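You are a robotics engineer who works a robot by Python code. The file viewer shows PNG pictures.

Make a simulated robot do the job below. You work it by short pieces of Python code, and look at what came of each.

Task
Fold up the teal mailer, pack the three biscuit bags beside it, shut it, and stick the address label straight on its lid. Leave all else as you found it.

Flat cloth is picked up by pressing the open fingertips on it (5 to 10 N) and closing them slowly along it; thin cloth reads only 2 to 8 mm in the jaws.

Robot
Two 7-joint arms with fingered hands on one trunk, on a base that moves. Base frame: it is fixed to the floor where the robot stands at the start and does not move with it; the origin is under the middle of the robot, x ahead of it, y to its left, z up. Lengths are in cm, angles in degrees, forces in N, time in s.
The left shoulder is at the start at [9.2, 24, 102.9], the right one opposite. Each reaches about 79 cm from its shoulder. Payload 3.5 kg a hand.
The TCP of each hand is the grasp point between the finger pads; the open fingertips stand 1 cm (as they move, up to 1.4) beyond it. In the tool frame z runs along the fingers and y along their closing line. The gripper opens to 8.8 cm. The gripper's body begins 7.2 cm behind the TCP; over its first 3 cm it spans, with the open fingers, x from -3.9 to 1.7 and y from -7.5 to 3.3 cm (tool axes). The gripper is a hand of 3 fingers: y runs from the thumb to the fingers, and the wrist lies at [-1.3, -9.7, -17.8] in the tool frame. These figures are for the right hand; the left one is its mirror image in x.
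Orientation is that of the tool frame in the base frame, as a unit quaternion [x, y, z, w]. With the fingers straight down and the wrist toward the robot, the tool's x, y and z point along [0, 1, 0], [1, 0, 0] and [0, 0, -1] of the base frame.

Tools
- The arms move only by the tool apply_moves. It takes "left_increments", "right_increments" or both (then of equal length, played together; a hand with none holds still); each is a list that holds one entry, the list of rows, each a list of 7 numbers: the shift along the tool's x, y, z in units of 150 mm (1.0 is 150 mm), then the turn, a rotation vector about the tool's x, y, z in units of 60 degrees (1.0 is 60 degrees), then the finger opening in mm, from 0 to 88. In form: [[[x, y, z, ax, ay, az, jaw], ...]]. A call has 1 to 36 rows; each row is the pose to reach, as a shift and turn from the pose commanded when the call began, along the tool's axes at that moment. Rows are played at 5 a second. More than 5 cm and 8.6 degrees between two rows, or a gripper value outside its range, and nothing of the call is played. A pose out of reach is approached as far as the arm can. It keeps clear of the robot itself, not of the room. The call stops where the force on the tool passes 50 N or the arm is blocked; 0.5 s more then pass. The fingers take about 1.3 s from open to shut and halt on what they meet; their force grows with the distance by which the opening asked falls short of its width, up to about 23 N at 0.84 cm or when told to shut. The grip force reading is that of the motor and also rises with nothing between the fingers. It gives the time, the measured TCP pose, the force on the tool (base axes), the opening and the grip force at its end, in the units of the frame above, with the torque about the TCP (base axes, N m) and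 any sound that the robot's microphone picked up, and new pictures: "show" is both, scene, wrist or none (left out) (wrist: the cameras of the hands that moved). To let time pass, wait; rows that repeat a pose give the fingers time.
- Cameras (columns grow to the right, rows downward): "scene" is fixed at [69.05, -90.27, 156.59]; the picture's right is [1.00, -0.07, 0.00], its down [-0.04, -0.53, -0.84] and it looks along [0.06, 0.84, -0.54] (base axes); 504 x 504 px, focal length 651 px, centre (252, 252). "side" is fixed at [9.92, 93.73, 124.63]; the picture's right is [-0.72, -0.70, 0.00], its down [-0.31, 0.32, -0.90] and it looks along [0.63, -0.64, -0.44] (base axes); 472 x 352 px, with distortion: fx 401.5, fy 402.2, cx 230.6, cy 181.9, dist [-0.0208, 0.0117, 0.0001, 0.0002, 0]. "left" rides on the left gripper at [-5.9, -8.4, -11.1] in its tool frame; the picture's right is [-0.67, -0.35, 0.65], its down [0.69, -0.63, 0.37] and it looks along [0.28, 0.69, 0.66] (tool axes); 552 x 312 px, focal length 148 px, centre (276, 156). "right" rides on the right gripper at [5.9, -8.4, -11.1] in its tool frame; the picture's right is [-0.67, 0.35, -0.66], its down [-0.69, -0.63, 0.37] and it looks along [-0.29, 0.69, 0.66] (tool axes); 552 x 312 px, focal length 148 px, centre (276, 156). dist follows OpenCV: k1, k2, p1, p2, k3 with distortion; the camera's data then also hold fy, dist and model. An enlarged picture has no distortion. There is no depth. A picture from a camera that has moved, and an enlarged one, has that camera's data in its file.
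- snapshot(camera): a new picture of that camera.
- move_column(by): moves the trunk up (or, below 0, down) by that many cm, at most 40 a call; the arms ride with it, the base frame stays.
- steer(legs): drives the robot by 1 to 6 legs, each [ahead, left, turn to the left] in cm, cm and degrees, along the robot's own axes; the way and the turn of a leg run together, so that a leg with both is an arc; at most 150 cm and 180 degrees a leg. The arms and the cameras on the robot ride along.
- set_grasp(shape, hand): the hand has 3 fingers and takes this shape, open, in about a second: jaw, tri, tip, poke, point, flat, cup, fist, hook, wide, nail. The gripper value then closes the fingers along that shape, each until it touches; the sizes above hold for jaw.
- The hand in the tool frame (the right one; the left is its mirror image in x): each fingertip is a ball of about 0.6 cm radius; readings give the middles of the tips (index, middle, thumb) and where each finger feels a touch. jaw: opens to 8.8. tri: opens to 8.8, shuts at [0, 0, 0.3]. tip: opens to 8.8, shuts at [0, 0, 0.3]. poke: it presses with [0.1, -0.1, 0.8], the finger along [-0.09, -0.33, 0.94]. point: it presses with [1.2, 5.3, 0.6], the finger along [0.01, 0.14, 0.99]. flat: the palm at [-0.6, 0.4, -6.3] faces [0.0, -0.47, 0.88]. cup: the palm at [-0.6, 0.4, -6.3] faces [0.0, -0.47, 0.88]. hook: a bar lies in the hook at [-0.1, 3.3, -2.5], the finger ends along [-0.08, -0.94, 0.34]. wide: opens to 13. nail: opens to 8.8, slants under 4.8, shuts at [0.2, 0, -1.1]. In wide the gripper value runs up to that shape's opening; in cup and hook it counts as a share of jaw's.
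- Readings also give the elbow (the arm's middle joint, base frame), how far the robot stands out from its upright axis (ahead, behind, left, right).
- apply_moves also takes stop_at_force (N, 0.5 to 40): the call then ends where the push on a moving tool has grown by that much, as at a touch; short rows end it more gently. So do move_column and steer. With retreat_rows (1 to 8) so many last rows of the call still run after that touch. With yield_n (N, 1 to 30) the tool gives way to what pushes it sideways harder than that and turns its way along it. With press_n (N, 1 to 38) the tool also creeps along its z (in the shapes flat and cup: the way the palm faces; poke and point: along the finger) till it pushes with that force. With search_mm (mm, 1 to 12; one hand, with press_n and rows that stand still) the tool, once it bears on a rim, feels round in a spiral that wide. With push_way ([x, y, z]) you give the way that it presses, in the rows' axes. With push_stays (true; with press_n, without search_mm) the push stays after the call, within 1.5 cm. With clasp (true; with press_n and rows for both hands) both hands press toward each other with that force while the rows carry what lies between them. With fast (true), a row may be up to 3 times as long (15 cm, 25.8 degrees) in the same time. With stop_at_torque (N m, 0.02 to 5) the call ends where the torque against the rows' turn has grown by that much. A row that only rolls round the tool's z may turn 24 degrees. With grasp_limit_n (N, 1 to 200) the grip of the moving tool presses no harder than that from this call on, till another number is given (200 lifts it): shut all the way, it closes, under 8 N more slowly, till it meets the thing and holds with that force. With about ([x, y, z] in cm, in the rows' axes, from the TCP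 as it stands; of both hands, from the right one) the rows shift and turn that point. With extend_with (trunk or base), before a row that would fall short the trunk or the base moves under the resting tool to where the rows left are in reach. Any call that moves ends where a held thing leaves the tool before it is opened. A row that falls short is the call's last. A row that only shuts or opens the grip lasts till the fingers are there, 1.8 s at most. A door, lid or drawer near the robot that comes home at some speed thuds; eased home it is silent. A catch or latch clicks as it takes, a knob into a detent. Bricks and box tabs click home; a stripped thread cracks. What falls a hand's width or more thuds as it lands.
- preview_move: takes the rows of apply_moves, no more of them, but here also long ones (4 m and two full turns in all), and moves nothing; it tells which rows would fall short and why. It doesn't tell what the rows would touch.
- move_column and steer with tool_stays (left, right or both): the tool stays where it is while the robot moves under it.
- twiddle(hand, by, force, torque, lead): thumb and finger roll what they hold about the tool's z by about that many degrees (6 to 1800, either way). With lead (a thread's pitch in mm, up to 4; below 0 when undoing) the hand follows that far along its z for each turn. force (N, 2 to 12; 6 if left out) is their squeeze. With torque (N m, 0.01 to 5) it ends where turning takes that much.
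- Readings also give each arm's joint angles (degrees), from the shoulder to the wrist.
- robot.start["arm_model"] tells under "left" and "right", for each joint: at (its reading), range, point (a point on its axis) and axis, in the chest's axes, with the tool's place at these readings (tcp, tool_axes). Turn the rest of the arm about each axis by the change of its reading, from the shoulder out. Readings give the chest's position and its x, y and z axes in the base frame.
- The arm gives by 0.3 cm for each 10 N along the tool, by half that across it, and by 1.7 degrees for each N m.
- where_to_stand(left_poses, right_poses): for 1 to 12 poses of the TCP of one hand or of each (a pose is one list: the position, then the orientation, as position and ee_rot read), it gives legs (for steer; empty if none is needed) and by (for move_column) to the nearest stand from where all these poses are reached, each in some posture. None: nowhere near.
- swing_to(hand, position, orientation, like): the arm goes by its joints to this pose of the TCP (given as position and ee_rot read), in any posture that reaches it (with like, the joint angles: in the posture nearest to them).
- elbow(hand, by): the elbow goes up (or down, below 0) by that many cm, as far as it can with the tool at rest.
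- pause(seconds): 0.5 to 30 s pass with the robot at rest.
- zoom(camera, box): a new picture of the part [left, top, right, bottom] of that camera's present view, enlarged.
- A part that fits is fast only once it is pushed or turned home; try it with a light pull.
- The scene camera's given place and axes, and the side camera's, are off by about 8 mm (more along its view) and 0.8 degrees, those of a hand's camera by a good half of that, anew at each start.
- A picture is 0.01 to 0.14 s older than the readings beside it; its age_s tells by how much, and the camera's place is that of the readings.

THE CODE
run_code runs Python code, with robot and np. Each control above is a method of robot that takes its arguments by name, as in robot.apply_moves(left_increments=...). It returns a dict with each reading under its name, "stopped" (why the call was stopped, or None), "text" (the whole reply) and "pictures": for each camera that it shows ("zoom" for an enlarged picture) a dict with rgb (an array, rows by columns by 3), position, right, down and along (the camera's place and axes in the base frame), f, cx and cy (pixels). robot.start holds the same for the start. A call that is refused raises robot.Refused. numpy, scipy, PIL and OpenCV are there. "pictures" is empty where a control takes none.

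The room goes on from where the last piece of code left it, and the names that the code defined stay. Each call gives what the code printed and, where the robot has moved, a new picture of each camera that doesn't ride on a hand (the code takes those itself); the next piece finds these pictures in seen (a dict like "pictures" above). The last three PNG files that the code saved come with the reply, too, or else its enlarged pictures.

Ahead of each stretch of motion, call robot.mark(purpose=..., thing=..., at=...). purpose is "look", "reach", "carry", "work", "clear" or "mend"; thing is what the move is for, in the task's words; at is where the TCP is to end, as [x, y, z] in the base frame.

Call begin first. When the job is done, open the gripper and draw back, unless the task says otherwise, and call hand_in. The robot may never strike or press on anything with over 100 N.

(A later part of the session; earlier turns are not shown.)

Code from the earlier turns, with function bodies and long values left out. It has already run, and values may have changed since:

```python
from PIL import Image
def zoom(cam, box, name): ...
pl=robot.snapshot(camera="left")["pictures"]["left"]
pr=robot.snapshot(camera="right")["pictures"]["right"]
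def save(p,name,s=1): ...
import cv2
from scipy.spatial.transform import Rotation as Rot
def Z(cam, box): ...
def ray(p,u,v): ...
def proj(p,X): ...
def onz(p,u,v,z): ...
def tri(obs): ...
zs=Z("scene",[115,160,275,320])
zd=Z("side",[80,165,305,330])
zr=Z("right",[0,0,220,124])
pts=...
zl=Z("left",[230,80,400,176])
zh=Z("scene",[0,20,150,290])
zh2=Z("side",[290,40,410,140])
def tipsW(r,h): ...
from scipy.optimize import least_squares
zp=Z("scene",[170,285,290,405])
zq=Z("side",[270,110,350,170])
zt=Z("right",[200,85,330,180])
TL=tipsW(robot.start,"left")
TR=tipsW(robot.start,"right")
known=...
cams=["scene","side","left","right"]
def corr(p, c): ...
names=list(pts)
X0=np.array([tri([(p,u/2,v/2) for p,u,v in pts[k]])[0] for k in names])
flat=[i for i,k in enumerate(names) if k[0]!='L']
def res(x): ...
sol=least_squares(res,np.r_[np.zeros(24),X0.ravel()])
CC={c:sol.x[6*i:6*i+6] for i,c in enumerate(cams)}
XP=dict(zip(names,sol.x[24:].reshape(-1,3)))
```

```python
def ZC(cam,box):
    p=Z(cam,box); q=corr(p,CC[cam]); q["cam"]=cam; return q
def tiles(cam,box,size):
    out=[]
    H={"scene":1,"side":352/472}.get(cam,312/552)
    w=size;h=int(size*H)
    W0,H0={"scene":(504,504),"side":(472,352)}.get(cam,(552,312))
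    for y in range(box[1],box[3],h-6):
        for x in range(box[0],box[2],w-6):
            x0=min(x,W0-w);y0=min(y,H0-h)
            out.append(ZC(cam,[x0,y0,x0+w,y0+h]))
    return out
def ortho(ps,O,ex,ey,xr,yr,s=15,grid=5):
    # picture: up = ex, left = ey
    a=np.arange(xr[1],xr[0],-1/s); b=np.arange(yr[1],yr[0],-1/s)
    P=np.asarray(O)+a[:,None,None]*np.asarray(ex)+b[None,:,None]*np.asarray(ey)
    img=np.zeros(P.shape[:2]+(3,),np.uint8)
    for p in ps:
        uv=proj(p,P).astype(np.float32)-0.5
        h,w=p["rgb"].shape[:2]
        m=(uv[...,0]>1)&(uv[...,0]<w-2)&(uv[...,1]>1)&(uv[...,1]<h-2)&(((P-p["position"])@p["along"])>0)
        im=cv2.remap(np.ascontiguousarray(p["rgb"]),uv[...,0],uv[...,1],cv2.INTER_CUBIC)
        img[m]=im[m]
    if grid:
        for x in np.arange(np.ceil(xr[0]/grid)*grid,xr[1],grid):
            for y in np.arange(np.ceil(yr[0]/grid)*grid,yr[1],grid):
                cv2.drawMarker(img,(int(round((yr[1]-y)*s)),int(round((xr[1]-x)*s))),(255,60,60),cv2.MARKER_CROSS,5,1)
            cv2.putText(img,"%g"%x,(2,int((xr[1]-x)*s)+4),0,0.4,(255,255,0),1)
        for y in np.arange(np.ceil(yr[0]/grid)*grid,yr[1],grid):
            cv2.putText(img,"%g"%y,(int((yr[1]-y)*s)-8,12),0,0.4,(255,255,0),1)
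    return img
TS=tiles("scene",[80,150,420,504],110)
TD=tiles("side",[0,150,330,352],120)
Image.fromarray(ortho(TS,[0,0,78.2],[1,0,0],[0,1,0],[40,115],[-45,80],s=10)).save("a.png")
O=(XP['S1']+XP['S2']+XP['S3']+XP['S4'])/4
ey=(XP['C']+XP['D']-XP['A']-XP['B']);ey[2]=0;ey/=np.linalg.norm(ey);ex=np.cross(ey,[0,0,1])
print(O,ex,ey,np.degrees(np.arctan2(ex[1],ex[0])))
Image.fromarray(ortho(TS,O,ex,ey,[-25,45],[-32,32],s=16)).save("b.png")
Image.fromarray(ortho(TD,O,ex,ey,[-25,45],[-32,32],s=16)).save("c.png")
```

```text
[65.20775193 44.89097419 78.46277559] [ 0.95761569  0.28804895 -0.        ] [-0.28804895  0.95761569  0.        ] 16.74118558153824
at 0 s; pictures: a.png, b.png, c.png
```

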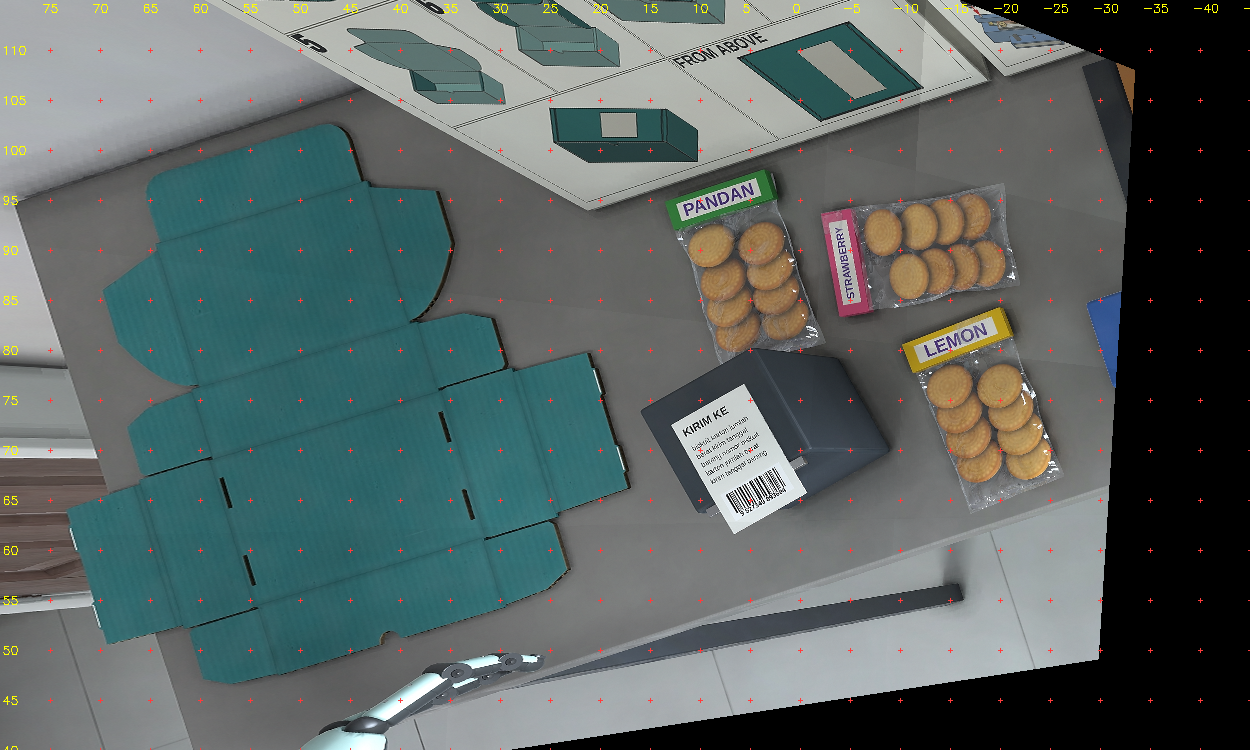

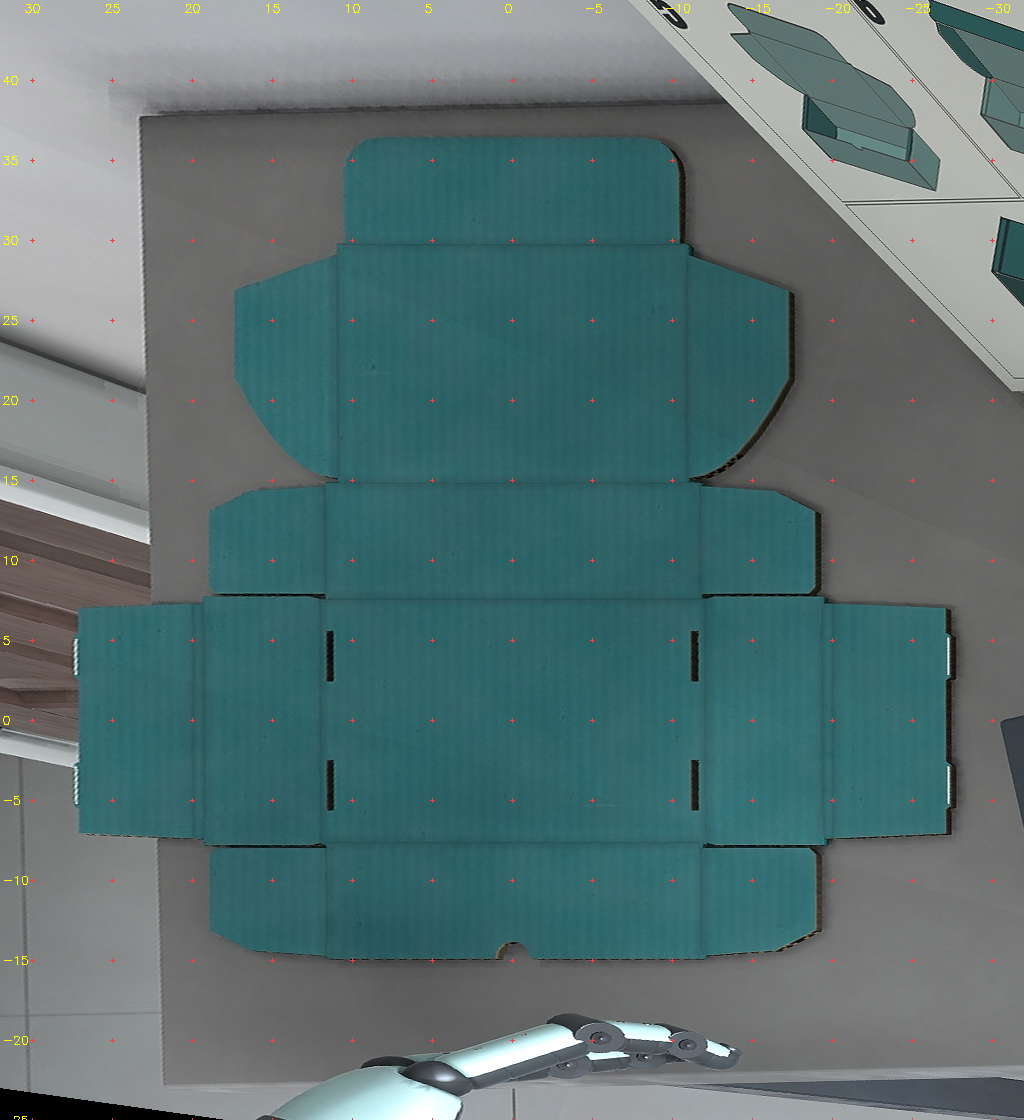

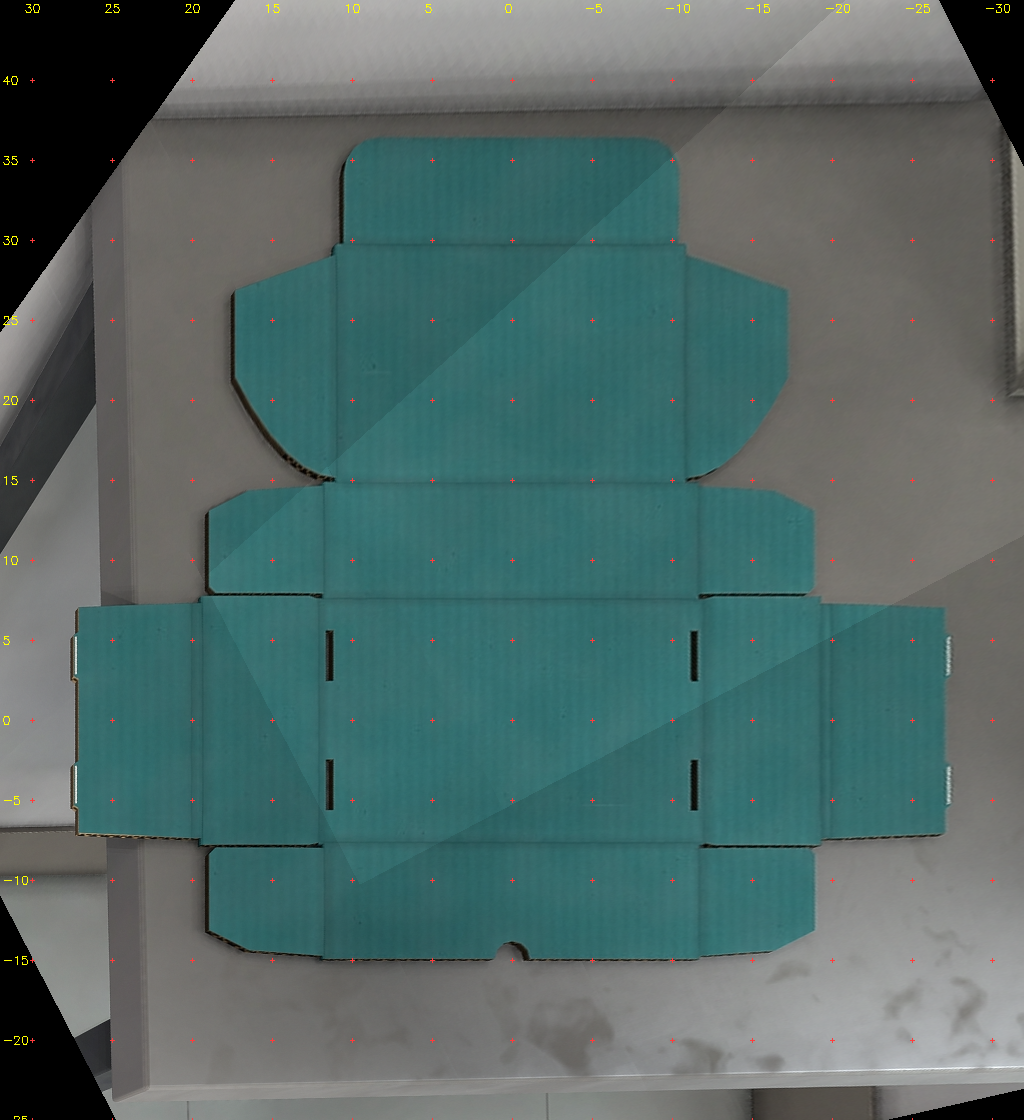

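```python
a=Z("side",[298,85,378,145]); save(a,"a.png",2)
b=Z("scene",[40,225,130,285]); save(b,"b.png",2)
c=Z("side",[170,235,290,325]); save(c,"c.png",2)
```

```text
at 0 s; pictures: a.png, b.png, c.png
```

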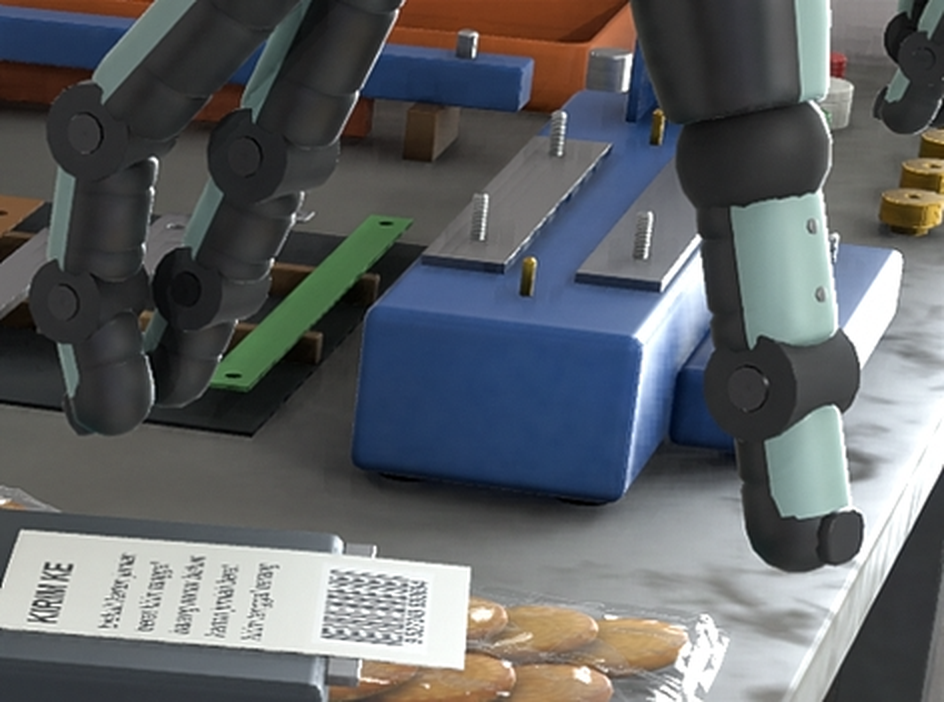

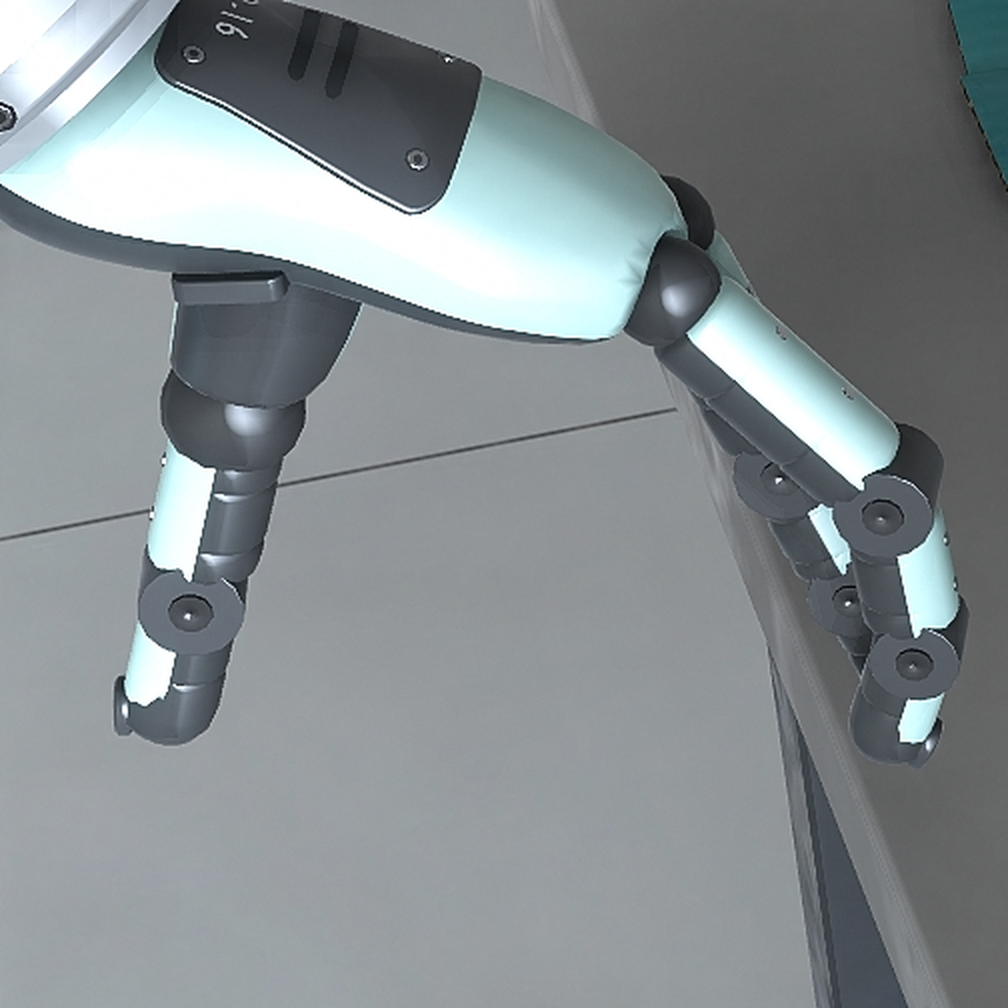

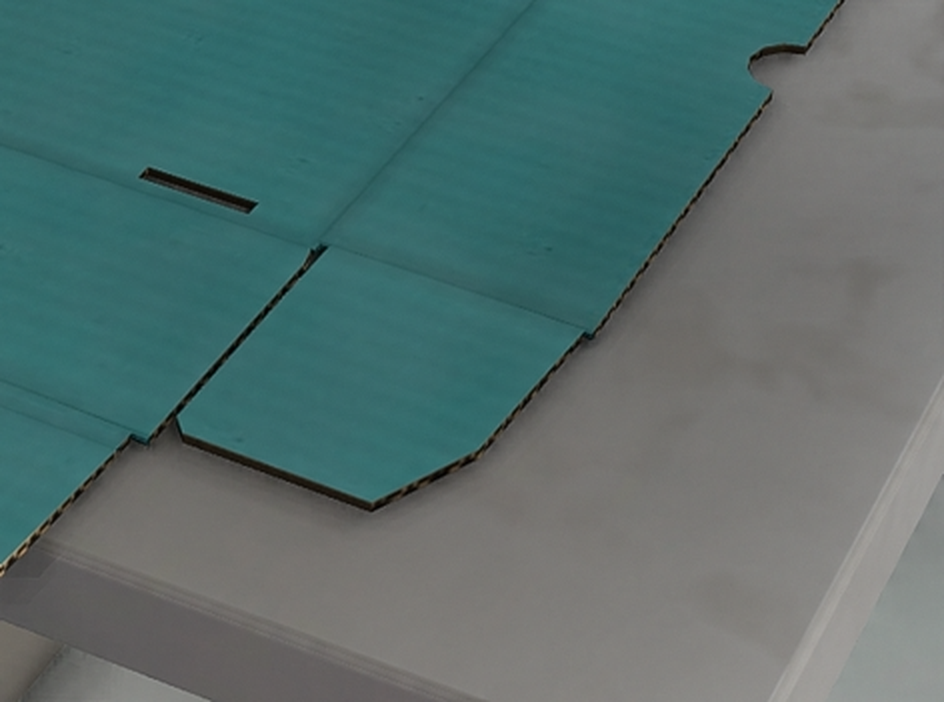

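```python
zhc=corr(zh,CC["scene"]); zh2c=corr(zh2,CC["side"])
RL=Rot.from_quat(robot.start["left_ee_rot"]); PL=np.array(robot.start["left_position"])
for k,(a,b) in {'thDIP':((177,403),(570,547)),'thMCP':((190,352),(555,412)),'thBase':((198,295),(540,262)),'iPIP':((326,378),(262,408)),'iDIP':((346,413),(225,488)),'mMCP':((308,297),(272,263)),'mPIP':((362,358),(160,400)),'mDIP':((368,401),(150,497)),'flange':((150,212),(640,115))}.items():
    X,e=tri([(zhc,a[0]/2,a[1]/2),(zh2c,b[0]/2,b[1]/2)]); print(k,RL.inv().apply(X-PL).round(1),e)
BO=np.array([O[0],O[1],78.16]); BR=Rot.from_matrix(np.stack([ex,ey,[0,0,1]],1))
def toB(X): return BR.inv().apply(np.asarray(X,float)-BO)
def toW(X): return BR.apply(np.asarray(X,float))+BO
for k in ('L1','L2','L3','L4'): print(k,toB(XP[k]).round(2))
print("robot",toB([-0.28,-0.17,0]))
Image.fromarray(ortho(TS,BO+[0,0,.6],ex,ey,[-30,40],[-90,-20],s=14)).save("a.png")
AM=robot.start["arm_model"]
def fk(h,q):
    m=AM[h]; T=np.eye(4); pts_=[]
    for i in range(7):
        a=np.array(m["axis"][i]);a/=np.linalg.norm(a);p=np.array(m["point"][i])
        pts_.append(T[:3,:3]@p+T[:3,3])
        Ri=Rot.from_rotvec(a*np.radians(q[i]-m["at"][i])).as_matrix()
        Ti=np.eye(4);Ti[:3,:3]=Ri;Ti[:3,3]=p-Ri@p
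        T=T@Ti
    return T[:3,:3]@np.array(m["tcp"])+T[:3,3], T[:3,:3]@np.array(m["tool_axes"]).T, np.array(pts_)
for h in ("left","right"):
    p,Rm,J=fk(h,AM[h]["at"]); Cm=np.array(robot.start["chest axes"]).T; cp=np.array(robot.start["chest position"])
    print(h,(Cm@p+cp).round(2),(J@Cm.T+cp).round(1))
    print(fk(h,[0,0,0,0,0,0,0])[2].round(1))
```

```text
thDIP [-0.3 -4.6 -1.5] [0.17, 0.17]
thMCP [-0.4 -3.6 -4.3] [0.0, 0.0]
thBase [-0.3 -2.7 -7.4] [0.06, 0.06]
iPIP [-0.8  3.7 -3. ] [0.18, 0.18]
iDIP [-0.7  4.5 -0.9] [0.16, 0.16]
mMCP [ 1.   2.8 -6.8] [0.03, 0.03]
mPIP [ 1.2  5.3 -3.3] [0.09, 0.09]
mDIP [ 1.   5.4 -0.9] [0.14, 0.14]
flange [  2.   -5.3 -11. ] [0.29, 0.29]
L1 [-16.4  -44.49   7.48]
L2 [-14.75 -51.85   7.49]
L3 [ -3.66 -49.36   7.56]
L4 [ -5.34 -41.94   7.55]
robot [-75.69186484 -24.28741743 -78.16      ]
left [ 40.33  38.43 105.95] [[  9.3  17.3 102.9]
 [  9.2  24.  102.9]
 [  9.2  33.  103.7]
 [ 11.5  53.8 107.5]
 [ 18.4  50.9 113.5]
 [ 30.6  39.7 123.7]
 [ 33.9  39.7 119.3]]
[[  3.6  17.2   0.1]
 [  3.6  23.9   0.1]
 [  3.7  23.9  -9. ]
 [  6.6  24.  -30. ]
 [  3.8  24.  -39.2]
 [  3.8  24.  -58.6]
 [  3.8  24.  -64.1]]
right [ 48.93  -4.69 100.71] [[  9.3 -17.3 102.9]
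 [ 11.2 -23.  106.1]
 [ 16.4 -26.3 112.7]
 [ 30.3 -31.6 127.9]
 [ 34.7 -23.3 126.1]
 [ 39.2  -6.  118.5]
 [ 42.5  -6.  114.1]]
[[  3.6 -17.4   0. ]
 [  3.6 -24.2   0. ]
 [  3.7 -24.2  -9. ]
 [  6.6 -24.1 -30.1]
 [  3.8 -24.1 -39.3]
 [  3.8 -24.1 -58.7]
 [  3.9 -24.1 -64.2]]
at 0 s; pictures: a.png
```

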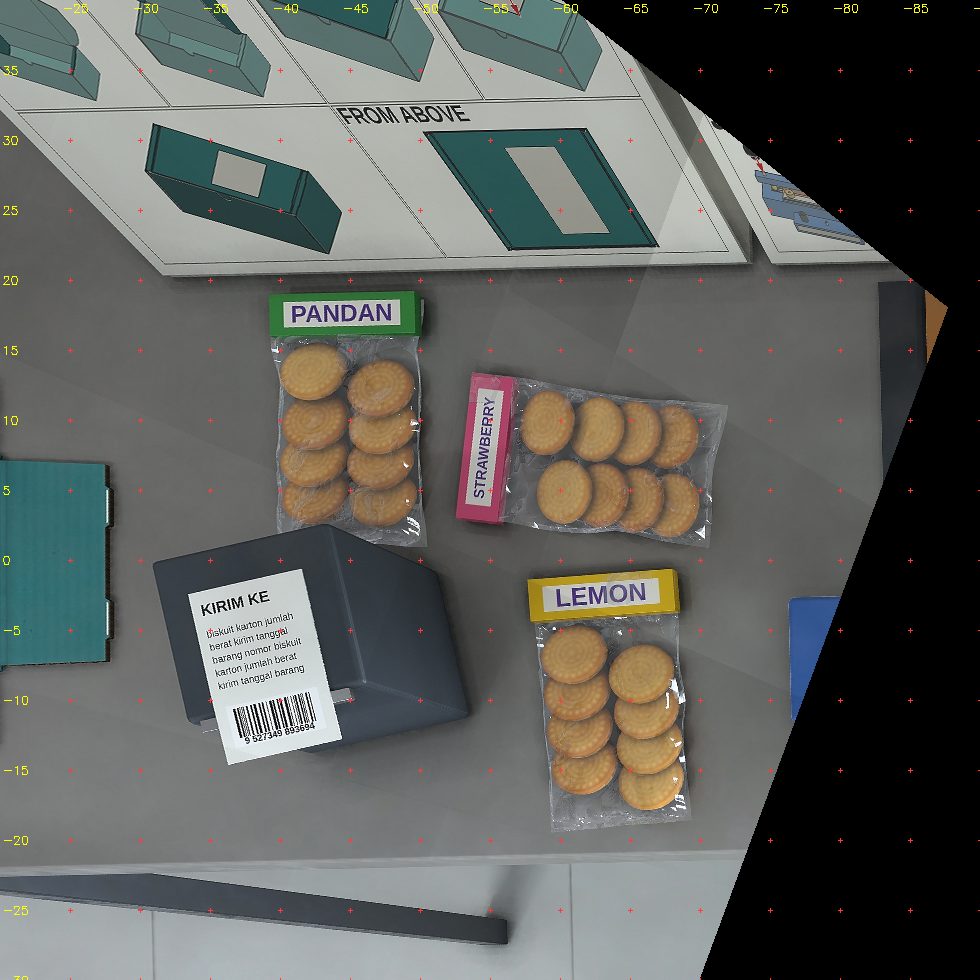

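```python
plc=corr(pl,CC["left"]); prc=corr(pr,CC["right"])
for z in (5,15,25):
    print(z,[onz(plc,u/2,v/2,z).round(0)[:2].tolist() for u,v in [(968,497),(1002,475),(1104,425),(1000,535),(1060,590),(1085,620)]])
    print(z,[onz(prc,u/2,v/2,z).round(0)[:2].tolist() for u,v in [(0,570),(45,538),(85,548),(235,598),(252,612)]])
print("leg",toB(onz(plc,742/2,488/2,0)), toB(onz(plc,598/2,555/2,78.16)))
sc0=corr(robot.start["pictures"]["scene"],CC["scene"])
print(toB(onz(sc0,134,426,0)))
a=Z("left",[380,150,552,312]); save(a,"a.png",2)
Image.fromarray(ortho([plc,prc],[0,0,0],[1,0,0],[0,1,0],[-20,120],[-60,140],s=5,grid=20)).save("b.png")
```

```text
5 [[21.0, 19.0], [22.0, 11.0], [22.0, -6.0], [15.0, 20.0], [7.0, 21.0], [3.0, 22.0]]
5 [[17.0, 19.0], [21.0, 19.0], [22.0, 14.0], [23.0, -13.0], [23.0, -18.0]]
15 [[22.0, 20.0], [23.0, 13.0], [23.0, -3.0], [17.0, 22.0], [9.0, 22.0], [6.0, 23.0]]
15 [[19.0, 18.0], [23.0, 17.0], [24.0, 12.0], [25.0, -12.0], [24.0, -16.0]]
25 [[23.0, 21.0], [24.0, 15.0], [24.0, 1.0], [18.0, 23.0], [12.0, 23.0], [9.0, 24.0]]
25 [[21.0, 16.0], [25.0, 16.0], [26.0, 11.0], [27.0, -10.0], [26.0, -14.0]]
leg [-19.39705811  17.7694548  -78.16      ] [-22.72000804  22.2341611    0.        ]
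[-18.65544484  18.30991058 -78.16      ]
at 0 s; pictures: a.png, b.png
```

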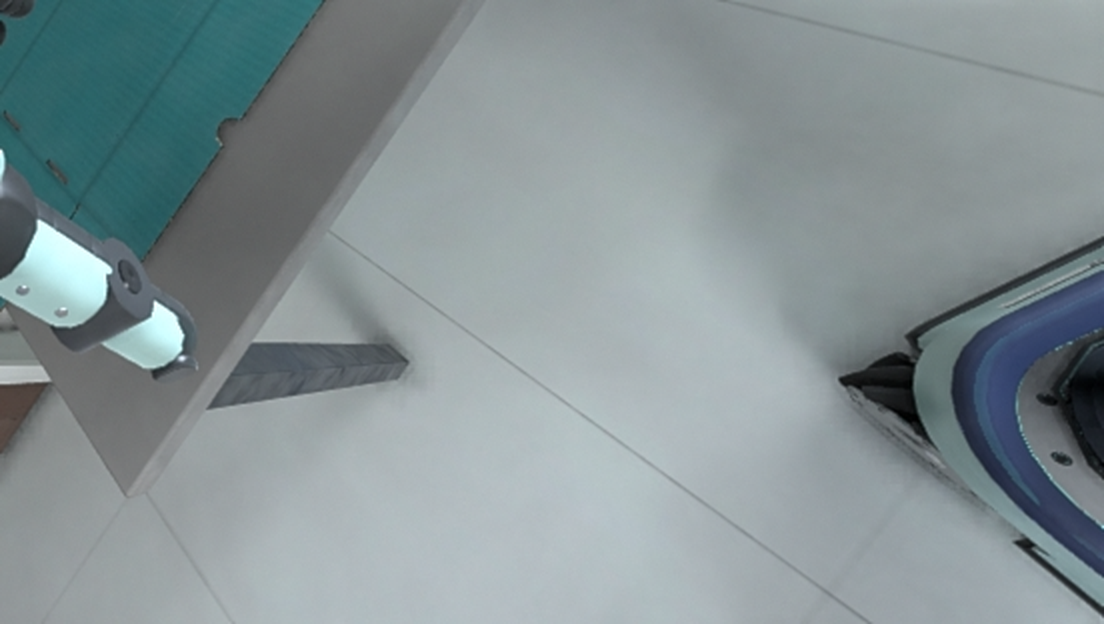

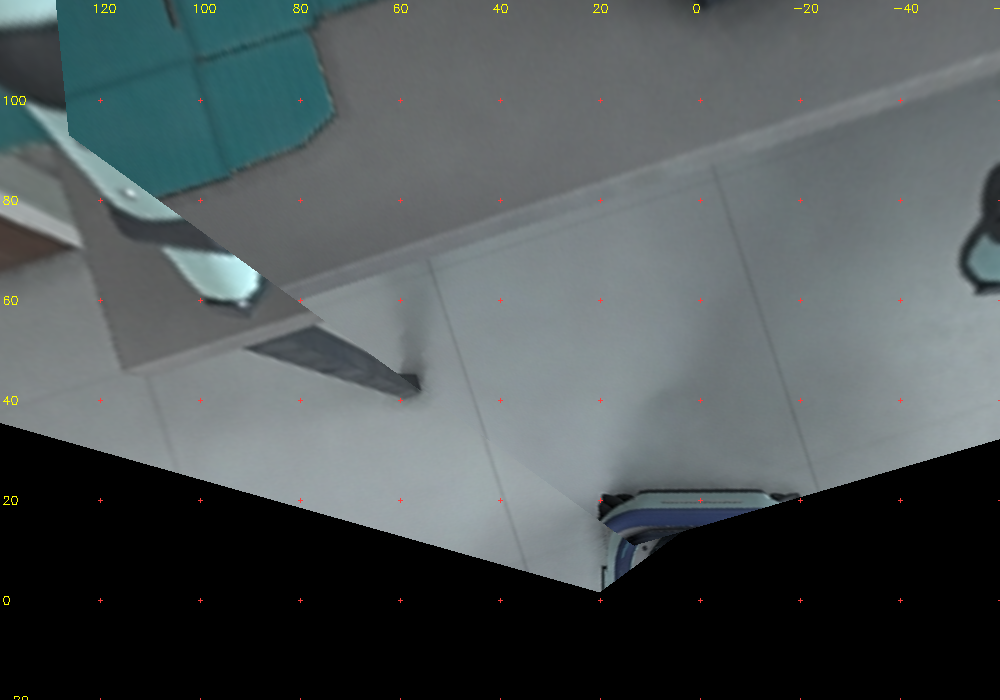

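```python
U_,V_,Z_=np.eye(3)
def unit(a): a=np.asarray(a,float); return a/np.linalg.norm(a)
def frame(a,b):
    a=unit(a); b=unit(np.asarray(b,float)-a*np.dot(a,b)); return np.stack([a,b,np.cross(a,b)],1)
def align(at,bt,aw,bw): return Rot.from_matrix(frame(aw,bw)@frame(at,bt).T)
def Rzy(z,y): return align([0,0,1],[0,1,0],z,y)
rad=np.radians
def rot(ax,deg): return Rot.from_rotvec(unit(ax)*rad(deg))
RNG={h:np.array(AM[h]["range"]) for h in AM}
_AX={h:np.array([unit(a) for a in AM[h]["axis"]]) for h in AM}; _PT={h:np.array(AM[h]["point"]) for h in AM}
def rodr(a,t):
    K=np.array([[0,-a[2],a[1]],[a[2],0,-a[0]],[-a[1],a[0],0]]); return np.eye(3)+np.sin(t)*K+(1-np.cos(t))*K@K
def fkj(h,q):
    Rm=np.eye(3);t=np.zeros(3);P=[];A=[]
    dq=rad(np.asarray(q)-AM[h]["at"])
    for i in range(7):
        p=_PT[h][i];P.append(Rm@p+t);A.append(Rm@_AX[h][i])
        Ri=rodr(_AX[h][i],dq[i]); t=t+Rm@(p-Ri@p); Rm=Rm@Ri
    return Rm@np.array(AM[h]["tcp"])+t, Rm@np.array(AM[h]["tool_axes"]).T, np.array(P), np.array(A)
def ik(h,p,Rm,q0,it=60,pull=0.0):
    q=np.array(q0,float); mid=RNG[h].mean(1); half=(RNG[h][:,1]-RNG[h][:,0])/2
    for k in range(it):
        x,Rc,P,A=fkj(h,q)
        e=np.r_[p-x,20*Rot.from_matrix(Rm@Rc.T).as_rotvec()]
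        if np.linalg.norm(e)<0.03 and k>(8 if pull else 0): break
        J=np.r_[np.cross(A,x-P).T,20*A.T]
        Ji=J.T@np.linalg.inv(J@J.T+1.0*np.eye(6))
        d=Ji@e
        if pull: d+=(np.eye(7)-np.linalg.pinv(J)@J)@(-pull*((q-mid)/half)**3)
        d=np.degrees(d); d*=min(1,15/max(1e-9,np.abs(d).max()))
        q=np.clip(q+d,RNG[h][:,0],RNG[h][:,1])
    return q,np.linalg.norm(e)
def chestB(u,v,hd,x=6.1,z=103.9,pitch=16.5):
    R0=rot(Z_,hd); return np.array([u,v,z-78.16])+R0.apply([x,0,0]), R0*rot(V_,pitch)
def ikB(h,pose,ch,q0,**k):
    p,R=pose; cp,cR=ch
    q,e=ik(h,cR.inv().apply(p-cp),(cR.inv()*R).as_matrix(),q0,**k)
    J=fkj(h,q)[2]; return q,e,cR.apply(J)+cp
FT=np.array([0,.88,.47]);NT=np.array([0,-.47,.88]); FTIP=np.array([0.0,8.9,-1.6])
def wall_pose(sg,th,r=5.6,vv=10,t=None,a=12,off=0.7,tip=FTIP):
    s,c=np.sin(rad(th)),np.cos(rad(th))
    no=np.array([sg*s,0,-c]); rd=np.array([sg*c,0,s])
    if t is None: t=20 if sg<0 else 10
    f0=-V_*np.cos(rad(a))-rd*np.sin(rad(a))
    f=f0*np.cos(rad(t))-no*np.sin(rad(t))
    R=align(FT,NT,f,no if sg<0 else -no)
    X=np.array([sg*7.6,vv,0.15])+r*rd+off*no
    return X-R.apply(tip),R
for shift,st in [((0,14),(-50,12,0)),((-8,14),(-52,12,0)),((-8,14),(-54,18,-12)),((-10,14),(-56,14,0))]:
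    print("shift",shift,"stand",st); ch=chestB(*st); q=np.array([20,40,0,90,0,0,0.])
    for sg in (-1,1):
        for th in (0,45,90,118):
            p,R=wall_pose(sg,th); p=p+[shift[0],shift[1],0]
            for _ in range(3): q,e,J=ikB("left",(p,R),ch,q,pull=0.3)
            print(sg,th,q.round(0),round(e,2),"elb",J[3].round(0),"wr",J[5].round(0))
```

```text
shift (0, 14) stand (-50, 12, 0)
-1 0 [ 21.  73. -51. 110. -13.  47.  29.] 0.0 elb [-34.  63.  14.] wr [-17.  48.  -4.]
-1 45 [ 32.  88. -60. 124. -10.  42.  79.] 0.0 elb [-32.  65.  22.] wr [-17.  48.   4.]
-1 90 [ 60.  92. -78. 121. -13.  54. 130.] 0.0 elb [-28.  64.  26.] wr [-11.  48.  10.]
-1 118 [ 78.  88. -94. 112. -11.  67. 153.] 0.0 elb [-25.  62.  27.] wr [-6. 48. 10.]
1 0 [ 68.  32. -58.  21. -35. 132. 172.] 11.91 elb [-14.  44.  10.] wr [11. 47. -4.]
1 45 [  72.   31.  -62.   14.  -82.  164. -172.] 21.52 elb [-12.  42.  12.] wr [13. 48. -1.]
1 90 [  79.   37.  -79.   20.  -87.  161. -172.] 36.75 elb [-11.  44.  15.] wr [15. 48.  5.]
1 118 [  72.   49.  -54.   50.  -85.  122. -172.] 29.4 elb [-14.  51.  16.] wr [14. 47. 10.]
shift (-8, 14) stand (-52, 12, 0)
-1 0 [ 10.  76. -48. 118. -12.  45.  22.] 0.0 elb [-40.  64.  15.] wr [-25.  48.  -4.]
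-1 45 [ 18.  92. -55. 132.  -7.  39.  70.] 0.0 elb [-37.  66.  23.] wr [-25.  48.   4.]
-1 90 [ 43.  98. -67. 132. -13.  50. 127.] 0.0 elb [-34.  65.  27.] wr [-19.  48.  10.]
-1 118 [ 65.  95. -85. 124. -13.  61. 153.] 0.0 elb [-31.  64.  28.] wr [-14.  48.  10.]
1 0 [ 67.  25. -66.   8. -64. 164. 163.] 3.21 elb [-16.  40.   8.] wr [ 7. 47. -8.]
1 45 [  69.   36.  -66.   24.  -85.  164. -172.] 23.18 elb [-15.  45.  11.] wr [10. 48. -3.]
1 90 [  67.   48.  -51.   54.  -84.  136. -172.] 24.04 elb [-17.  51.  14.] wr [10. 46.  7.]
1 118 [  57.   56.  -39.   77.  -85.  112. -172.] 23.29 elb [-21.  56.  14.] wr [ 6. 46. 12.]
shift (-8, 14) stand (-54, 18, -12)
-1 0 [ -3.  74. -41. 123.   3.  37.   9.] 0.0 elb [-35.  68.  15.] wr [-25.  48.  -4.]
-1 45 [  4.  93. -48. 137.  18.  32.  48.] 0.0 elb [-31.  68.  24.] wr [-25.  48.   4.]
-1 90 [ 23. 104. -54. 138.   6.  41. 112.] 0.0 elb [-28.  67.  29.] wr [-19.  48.  10.]
-1 118 [ 43. 102. -68. 131.  -1.  52. 146.] 0.0 elb [-26.  66.  29.] wr [-14.  48.  10.]
1 0 [ 61.  35. -71.  17. -47. 164. 167.] 0.18 elb [-14.  44.   7.] wr [  9.  46. -10.]
1 45 [ 68.  47. -71.  34. -65. 160. 129.] 0.0 elb [-12.  48.  13.] wr [13. 46. -1.]
1 90 [ 73.  70. -78.  72. -44. 110. 125.] 0.0 elb [-14.  57.  22.] wr [10. 46.  9.]
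1 118 [ 71.  82. -75.  93. -43.  83. 120.] 0.0 elb [-17.  61.  25.] wr [ 4. 46. 13.]
shift (-10, 14) stand (-56, 14, 0)
-1 0 [ 16.  73. -51. 117. -11.  41.  26.] 0.0 elb [-42.  66.  13.] wr [-27.  48.  -4.]
-1 45 [ 27.  89. -60. 131.  -6.  35.  75.] 0.0 elb [-39.  67.  22.] wr [-27.  48.   4.]
-1 90 [ 57.  94. -78. 130. -11.  46. 129.] 0.0 elb [-36.  66.  27.] wr [-21.  48.  10.]
-1 118 [ 76.  90. -95. 122.  -9.  58. 153.] 0.0 elb [-32.  65.  28.] wr [-16.  48.  10.]
1 0 [ 70.  22. -76.   3. -45. 164. 172.] 6.18 elb [-20.  40.   8.] wr [ 3. 47. -8.]
1 45 [  72.   31.  -65.   18.  -84.  164. -172.] 22.71 elb [-19.  44.  11.] wr [ 7. 48. -2.]
1 90 [  72.   44.  -56.   45.  -84.  138. -172.] 25.45 elb [-19.  50.  15.] wr [ 8. 47.  7.]
1 118 [  62.   53.  -42.   72.  -85.  112. -172.] 23.37 elb [-23.  56.  14.] wr [ 4. 46. 12.]
at 0 s; pictures: none, as the robot has not moved
```

```python
def wall_pose(sg,th,r=5.6,vv=10,t=15,a=12,off=0.7,tip=None):
    tip=FTIP if tip is None else tip
    s,c=np.sin(rad(th)),np.cos(rad(th))
    no=np.array([sg*s,0,-c]); rd=np.array([sg*c,0,s])
    f0=-V_*np.cos(rad(a))-rd*np.sin(rad(a))
    f=f0*np.cos(rad(t))-no*np.sin(rad(t))
    R=align(FT,NT,f,no)
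    X=np.array([sg*7.6,vv,0.15])+r*rd+off*no
    return X-R.apply(tip),R
def side_R(sg,pitch,yaw=0):
    # sg=+1: hand comes from the left; pitch 90 = tool z straight down
    z=np.array([0,-sg*np.cos(rad(pitch)),-np.sin(rad(pitch))]); y=np.array([0,-sg*np.sin(rad(pitch)),np.cos(rad(pitch))])
    return rot(Z_,sg*yaw)*Rzy(z,y)
def chk(h,poses,ch,q,sh):
    for nm,(p,R) in poses:
        p=p+[sh[0],sh[1],0]
        for _ in range(3): q,e,J=ikB(h,(p,R),ch,q,pull=0.3)
        print(" ",nm,q.round(0),round(e,2),"elb",J[3].round(0),"wr",J[5].round(0))
    return q
for shift,st in [((0,14),(-50,12,0)),((-6,14),(-52,10,0))]:
    print("shift",shift,"stand",st); ch=chestB(*st)
    P=[(f"w{sg} {th}",wall_pose(sg,th)) for sg in (-1,1) for th in (0,60,118)]
    P+=[("flap0",(np.array([0,26,-3.]),side_R(1,10))),("flap1",(np.array([0,17,10.]),side_R(1,55))),("pinch",(np.array([0,11.7,3.]),side_R(1,90)))]
    chk("left",P,ch,np.array([20,40,0,90,0,0,0.]),shift)
    P=[("hold0",(np.array([-shift[0],-4-shift[1],1.]),side_R(-1,90))),("hold",(np.array([0,-4,1.]),side_R(-1,90))),("hold2",(np.array([0,-9,1.]),side_R(-1,60,10)))]
    chk("right",P,ch,np.array([20,40,0,90,0,0,0.]),shift)
    chk("right",P,ch,np.array(AM["right"]["at"]),shift)
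```

```text
shift (0, 14) stand (-50, 12, 0)
  w-1 0 [ 23.  77. -52. 114. -12.  41.  33.] 0.0 elb [-34.  64.  16.] wr [-17.  48.  -1.]
  w-1 60 [ 47.  92. -68. 123. -18.  48. 104.] 0.0 elb [-30.  65.  25.] wr [-14.  48.   8.]
  w-1 118 [ 78.  84. -93. 107. -15.  75. 151.] 0.0 elb [-23.  62.  26.] wr [-5. 48.  9.]
  w1 0 [ 80.  28. -68.   3. -60. 123.  18.] 5.19 elb [-10.  40.  14.] wr [15. 47.  3.]
  w1 60 [ 85.  14. -85.   2. -88. 164. -87.] 23.97 elb [-10.  32.  14.] wr [16. 33.  4.]
  w1 118 [ 65.  73. -64.  90. -10.  51. -63.] 0.01 elb [-21.  60.  21.] wr [ 3. 48. 11.]
  flap0 [ 49.  46. -48.  34. -54. 146.   3.] 0.0 elb [-21.  53.   7.] wr [ 1. 59. -9.]
  flap1 [ 62.  81. -52.  99. -38.  66.  74.] 0.0 elb [-24.  62.  23.] wr [ 1. 49. 19.]
  pinch [ 86.  71. -75. 107. -81.  59. 118.] 0.0 elb [-17.  57.  26.] wr [ 1. 35. 21.]
  hold0 [ 67.  66. -51. 105. 124. -73. -25.] 0.0 elb [-19. -34.  19.] wr [  1. -14.  19.]
  hold [ 74.  44. -54. 101. 108. -76.  -5.] 0.0 elb [-13. -25.  16.] wr [ 1.  0. 19.]
  hold2 [ 41.  43. -23. 107. 112. -64. -29.] 0.0 elb [-24. -29.   5.] wr [ -2. -12.  12.]
  hold0 [  77.   66.  -62.   99.  -89.   68. -172.] 26.82 elb [-17. -33.  22.] wr [  4. -13.  19.]
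  hold [  94.   50.  -80.   99.  -90.   53. -172.] 18.17 elb [-11. -24.  25.] wr [ 2.  1. 19.]
  hold2 [  50.   51.  -35.  103.  -88.   53. -172.] 25.52 elb [-21. -31.  10.] wr [  0. -12.  12.]
shift (-6, 14) stand (-52, 10, 0)
  w-1 0 [ 12.  81. -47. 118. -12.  44.  27.] 0.0 elb [-39.  63.  18.] wr [-23.  48.  -1.]
  w-1 60 [ 31.  97. -58. 127. -18.  51.  97.] 0.0 elb [-35.  63.  26.] wr [-20.  48.   8.]
  w-1 118 [ 66.  91. -84. 114. -19.  75. 151.] 0.0 elb [-29.  62.  27.] wr [-11.  48.   9.]
  w1 0 [ 73.  37. -65.  21. -60. 117.  23.] 2.56 elb [-14.  43.  13.] wr [11. 47.  1.]
  w1 60 [ 66.  56. -53.  60. -50.  83.  -2.] 0.0 elb [-19.  53.  16.] wr [ 9. 48. 10.]
  w1 118 [ 39.  67. -29.  97. -41.  54. -43.] 0.0 elb [-29.  59.  14.] wr [-3. 48. 11.]
  flap0 [ 39.  52. -43.  47. -51. 139.   7.] 0.0 elb [-28.  54.   7.] wr [-5. 59. -9.]
  flap1 [ 51.  88. -44. 107. -35.  65.  71.] 0.0 elb [-30.  62.  25.] wr [-5. 49. 19.]
  pinch [ 80.  77. -69. 117. -84.  58. 121.] 0.0 elb [-22.  58.  26.] wr [-5. 35. 21.]
  hold0 [ 69.  61. -51. 100. 123. -76. -23.] 0.0 elb [-19. -34.  18.] wr [  1. -14.  19.]
  hold [ 75.  45. -58. 109. 103. -72.   4.] 0.0 elb [-14. -27.  16.] wr [-5.  0. 19.]
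  hold2 [ 40.  49. -31. 116. 105. -52. -25.] 0.0 elb [-27. -33.   7.] wr [ -8. -12.  12.]
  hold0 [  80.   61.  -65.   94.  -89.   69. -172.] 26.95 elb [-17. -33.  22.] wr [  4. -13.  19.]
  hold [ 101.   51.  -90.  109.  -92.   42. -172.] 12.64 elb [-12. -26.  28.] wr [-4.  1. 19.]
  hold2 [  51.   58.  -45.  115.  -89.   38. -172.] 20.79 elb [-24. -35.  12.] wr [ -6. -12.  12.]
at 0 s; pictures: none, as the robot has not moved
```

```python
from scipy.interpolate import PchipInterpolator
from scipy.spatial.transform import RotationSpline, Slerp
S={"r":robot.start}; CMD={}; JAW={"left":88.,"right":88.}
def meas(h,r=None):
    r=r or S["r"]; return toB(r[h+"_position"]), BR.inv()*Rot.from_quat(r[h+"_ee_rot"])
def tipsB(h,r=None):
    r=r or S["r"]; p,R=meas(h,r); return p+R.apply(np.array(r[h+"_fingertips"]))
def forceB(h,r=None): r=r or S["r"]; return BR.inv().apply(r[h+"_force"])
def chest(r=None):
    r=r or S["r"]; return toB(r["chest position"]), BR.inv()*Rot.from_matrix(np.array(r["chest axes"]).T)
def stand(r=None):
    x,y,a=(r or S["r"])["robot x, y, heading"]; b=toB([x,y,0]); return np.array([b[0],b[1],a-np.degrees(np.arctan2(ex[1],ex[0]))])
def rep(r,hands=("left","right")):
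    print("t",r["t"],"stopped:",r["stopped"])
    for h in hands:
        p,R=meas(h,r)
        print(" ",h,"p",p.round(2),"F",forceB(h,r).round(1),"open",r[h+"_opening"],"gf",r[h+"_gripper_force"],"q",np.round(r[h+"_joint angles"]).astype(int).tolist(),"elb",toB(r[h+"_elbow"]).round(0))
        print("     tips",tipsB(h,r).round(2).tolist())
    std=("t:","left_position","left_ee","left_force:","left_ft","left_open","left_grip","left_shape","left_fingertips","left_joint","left_elbow","right_position","right_ee","right_force:","right_ft","right_open","right_grip","right_shape","right_fingertips","right_joint","right_elbow","trunk tr","robot x","stands","chest")
    for l in r["text"].split("\n"):
        if l.strip() and not l.startswith(std): print("  >",l)
def upd(r,reset=("left","right")):
    S["r"]=r
    for h in reset: CMD[h]=meas(h,r)
    return r
upd(robot.start)
def mark(purpose,thing,atB): robot.mark(purpose=purpose,thing=thing,at=[round(float(x),1) for x in toW(atB)])
def leg_to(u,v,hd):
    s=stand(); phi=hd-s[2]; d=rot(Z_,-s[2]-phi/2).apply([u-s[0],v-s[1],0])/np.sinc(rad(phi/2)/np.pi)
    return [round(float(d[0]),1),round(float(d[1]),1),round(float(phi),1)]
ch=chestB(-52,13,-3)
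P=[(f"w{sg} {th}",wall_pose(sg,th,a=(12 if sg<0 else min(12,-10+th*.4)),t=(15 if sg<0 else 18))) for sg in (-1,1) for th in (0,30,60,90,118)]
P+=[("flap0",(np.array([0,26,-3.]),side_R(1,15,-15))),("flap1",(np.array([0,17,10.]),side_R(1,55))),("pinch",(np.array([0,11.7,3.]),side_R(1,90)))]
chk("left",P,ch,np.array([20,40,0,90,0,0,0.]),(-10,14))
print(side_R(1,90,15).apply([0,1,0]))
leg=leg_to(-52,13,-3); print(leg)
mark("reach","teal mailer",[0,-4,12])
r=upd(robot.steer(legs=[leg])); rep(r); print(stand(),chest()[0])
```

```text
w-1 0 [  2.  82. -45. 125.  -5.  38.  16.] 0.0 elb [-39.  66.  18.] wr [-27.  48.  -1.]
  w-1 30 [  8.  93. -50. 134.  -3.  35.  49.] 0.0 elb [-36.  66.  24.] wr [-27.  48.   4.]
  w-1 60 [ 17. 100. -52. 137. -10.  41.  89.] 0.0 elb [-35.  66.  28.] wr [-24.  48.   8.]
  w-1 90 [ 33. 101. -59. 134. -16.  53. 126.] 0.0 elb [-33.  65.  28.] wr [-19.  48.  10.]
  w-1 118 [ 55.  97. -77. 126. -16.  65. 150.] 0.0 elb [-30.  65.  27.] wr [-15.  48.   9.]
  w1 0 [ 44.  58. -49.  75. -32.  64.  48.] 0.0 elb [-24.  57.  10.] wr [ 0. 48. -3.]
  w1 30 [ 53.  55. -49.  66. -42.  79.  20.] 0.0 elb [-20.  55.  12.] wr [ 6. 48.  2.]
  w1 60 [ 57.  63. -48.  77. -46.  74.   3.] 0.0 elb [-20.  57.  15.] wr [ 6. 48.  9.]
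  w1 90 [ 46.  71. -38.  96. -41.  57. -16.] 0.0 elb [-25.  61.  16.] wr [ 0. 48. 12.]
  w1 118 [ 30.  73. -25. 109. -38.  47. -40.] 0.0 elb [-30.  63.  15.] wr [-5. 48. 12.]
  flap0 [ 38.  60. -51.  60. -54. 140.   4.] 0.0 elb [-27.  59.  10.] wr [-4. 59. -8.]
  flap1 [ 40.  97. -38. 120. -24.  54.  68.] 0.0 elb [-31.  65.  28.] wr [-9. 49. 19.]
  pinch [ 72.  81. -62. 129. -94.  56. 136.] 0.0 elb [-22.  61.  25.] wr [-9. 35. 21.]
[ 2.58819045e-01 -9.65925826e-01  6.12323400e-17]
[17.0, 40.9, 13.8]
t 3.1 stopped: None
  left p [-10.07  49.81  27.34] F [0.1 0.1 0.4] open 8.75 gf 0.1 q [-4, 95, 63, 122, 133, -113, 72] elb [-38.  66.  29.]
     tips [[-5.25, 49.1, 27.18], [-5.04, 50.44, 27.04], [-15.18, 50.06, 27.24]]
  right p [-3.34  6.36 22.09] F [-0.4 -0.5 -0.3] open 8.77 gf 0.0 q [154, 54, -111, 118, -110, 74, -107] elb [-23. -20.  50.]
     tips [[1.56, 6.61, 21.89], [1.63, 5.21, 21.81], [-8.39, 6.61, 22.06]]
[-52.29730042  13.18191477  -2.34118558] [-46.51806914  12.78018628  25.7       ]
at 3 s; pictures: scene, side
```

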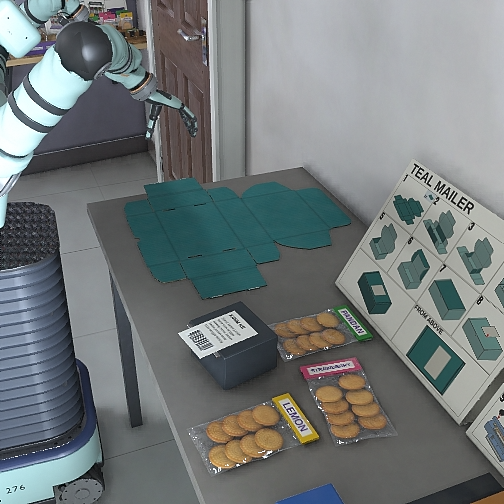

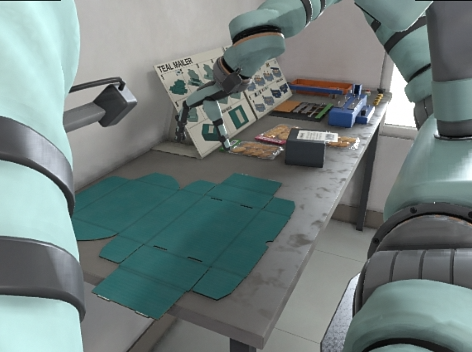

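```python
def qnow(h): return np.array(S["r"][h+"_joint angles"],float)
def fkB(h,q,ch=None):
    cp,cR=ch or chest(); x,Rm,P,A=fkj(h,q); return cR.apply(x)+cp, cR*Rot.from_matrix(Rm), cR.apply(P)+cp
def jpath(h,q1,n=9):
    q0=qnow(h)
    for s in np.linspace(0,1,n):
        x,R,J=fkB(h,q0+(q1-q0)*s); print("  ",round(s,2),x.round(0),"wr",J[5].round(0),"el",J[3].round(0))
ch=chest()
poseR=(np.array([0,-4,10.]),side_R(-1,90))
qR,e,J=ikB("right",poseR,ch,[90,60,-75,100,110,-70,10]); print(qR.round(0),e,J[3].round(0)); jpath("right",qR)
for p in ([0,-4,1.],[-10,10,1.]):
    q,e,J=ikB("right",(np.array(p),poseR[1]),ch,qR); print(q.round(0),e,J[3].round(0))
pl0,Rl0=wall_pose(-1,0); poseL=(pl0+[-8,14+16,10],Rl0)
qL,e,J=ikB("left",poseL,ch,[5,85,-45,120,-5,40,16]); print(poseL[0],qL.round(0),e,J[3].round(0)); jpath("left",qL)
```

```text
[ 87.  68. -62.  97. 140. -78. -26.] 0.00223311316585086 [-20. -33.  26.]
   0.0 [-4.  6. 22.] wr [-13.   5.  40.] el [-23. -20.  50.]
   0.12 [-9. 14. 21.] wr [-11.   5.  39.] el [-21. -21.  47.]
   0.25 [-10.  20.  27.] wr [-9.  3. 38.] el [-20. -23.  44.]
   0.38 [-4. 21. 34.] wr [-7.  2. 37.] el [-18. -24.  41.]
   0.5 [ 5. 17. 36.] wr [-5. -1. 36.] el [-18. -26.  38.]
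   0.62 [13.  9. 31.] wr [-3. -3. 34.] el [-18. -28.  35.]
   0.75 [14.  2. 22.] wr [-1. -6. 32.] el [-18. -29.  32.]
   0.88 [ 9. -2. 13.] wr [  0. -10.  30.] el [-19. -31.  29.]
   1.0 [-0. -4. 10.] wr [  1. -14.  28.] el [-20. -33.  26.]
[ 78.  64. -64.  96. 131. -70. -34.] 0.016401447693581882 [-20. -32.  22.]
[ 86.  53. -74. 117. 103. -56.   2.] 0.0016305452370361823 [-16. -27.  22.]
[-22.32364062  45.28631351   2.20001233] [-16. 119. -36. 114.   6.  87.  -9.] 0.02210345489608521 [-34.  64.  36.]
   0.0 [-10.  50.  28.] wr [-20.  51.  45.] el [-38.  66.  29.]
   0.12 [-5. 48. 24.] wr [-16.  51.  41.] el [-38.  66.  30.]
   0.25 [-0. 47. 20.] wr [-13.  51.  35.] el [-37.  66.  31.]
   0.38 [ 3. 46. 16.] wr [-11.  52.  29.] el [-36.  65.  32.]
   0.5 [ 3. 45. 11.] wr [-11.  53.  24.] el [-36.  65.  33.]
   0.62 [ 0. 45.  7.] wr [-13.  55.  18.] el [-35.  65.  33.]
   0.75 [-5. 44.  3.] wr [-16.  58.  14.] el [-35.  64.  34.]
   0.88 [-13.  44.   1.] wr [-20.  61.  10.] el [-35.  64.  35.]
   1.0 [-22.  45.   2.] wr [-25.  64.   9.] el [-34.  64.  36.]
at 3 s; pictures: none, as the robot has not moved
```

```python
def swing(h,pose,like=None):
    p,R=pose
    kw=dict(hand=h,position=[float(x) for x in toW(p)],orientation=[float(x) for x in (BR*R).as_quat()])
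    if like is not None: kw["like"]=[float(x) for x in like]
    r=robot.swing_to(**kw); S["r"]=r; CMD[h]=meas(h,r); return r
mark("reach","teal mailer",[0,-4,10])
try:
    r=swing("right",poseR,qR); rep(r,["right"])
except robot.Refused as e: print("refused",e)
mark("reach","teal mailer front wall",[-22,45,2])
r=robot.set_grasp(shape="flat",hand="left"); S["r"]=r; rep(r,["left"]); print(r["left_fingertips"])
```

```text
t 8.0 stopped: None
  right p [-0.05 -3.89  9.99] F [ 1.  -0.1 -0.5] open 8.75 gf 0.0 q [87, 68, -61, 98, 140, -79, -26] elb [-20. -33.  27.]
     tips [[-0.55, 0.99, 9.81], [0.84, 1.13, 9.73], [-0.05, -8.95, 9.94]]
t 8.9 stopped: None
  left p [-9.77 49.58 27.43] F [-0.3  0.1 -0.3] open 0.0 gf 0.1 q [-4, 94, 62, 122, 132, -113, 72] elb [-39.  66.  29.]
     tips [[-2.02, 48.31, 29.15], [-1.05, 50.15, 28.75], [-5.64, 45.31, 31.17]]
[[-0.91, 7.8, -1.73], [0.97, 8.68, -1.33], [-4.08, 4.32, -3.74]]
at 9 s; pictures: scene, side
```

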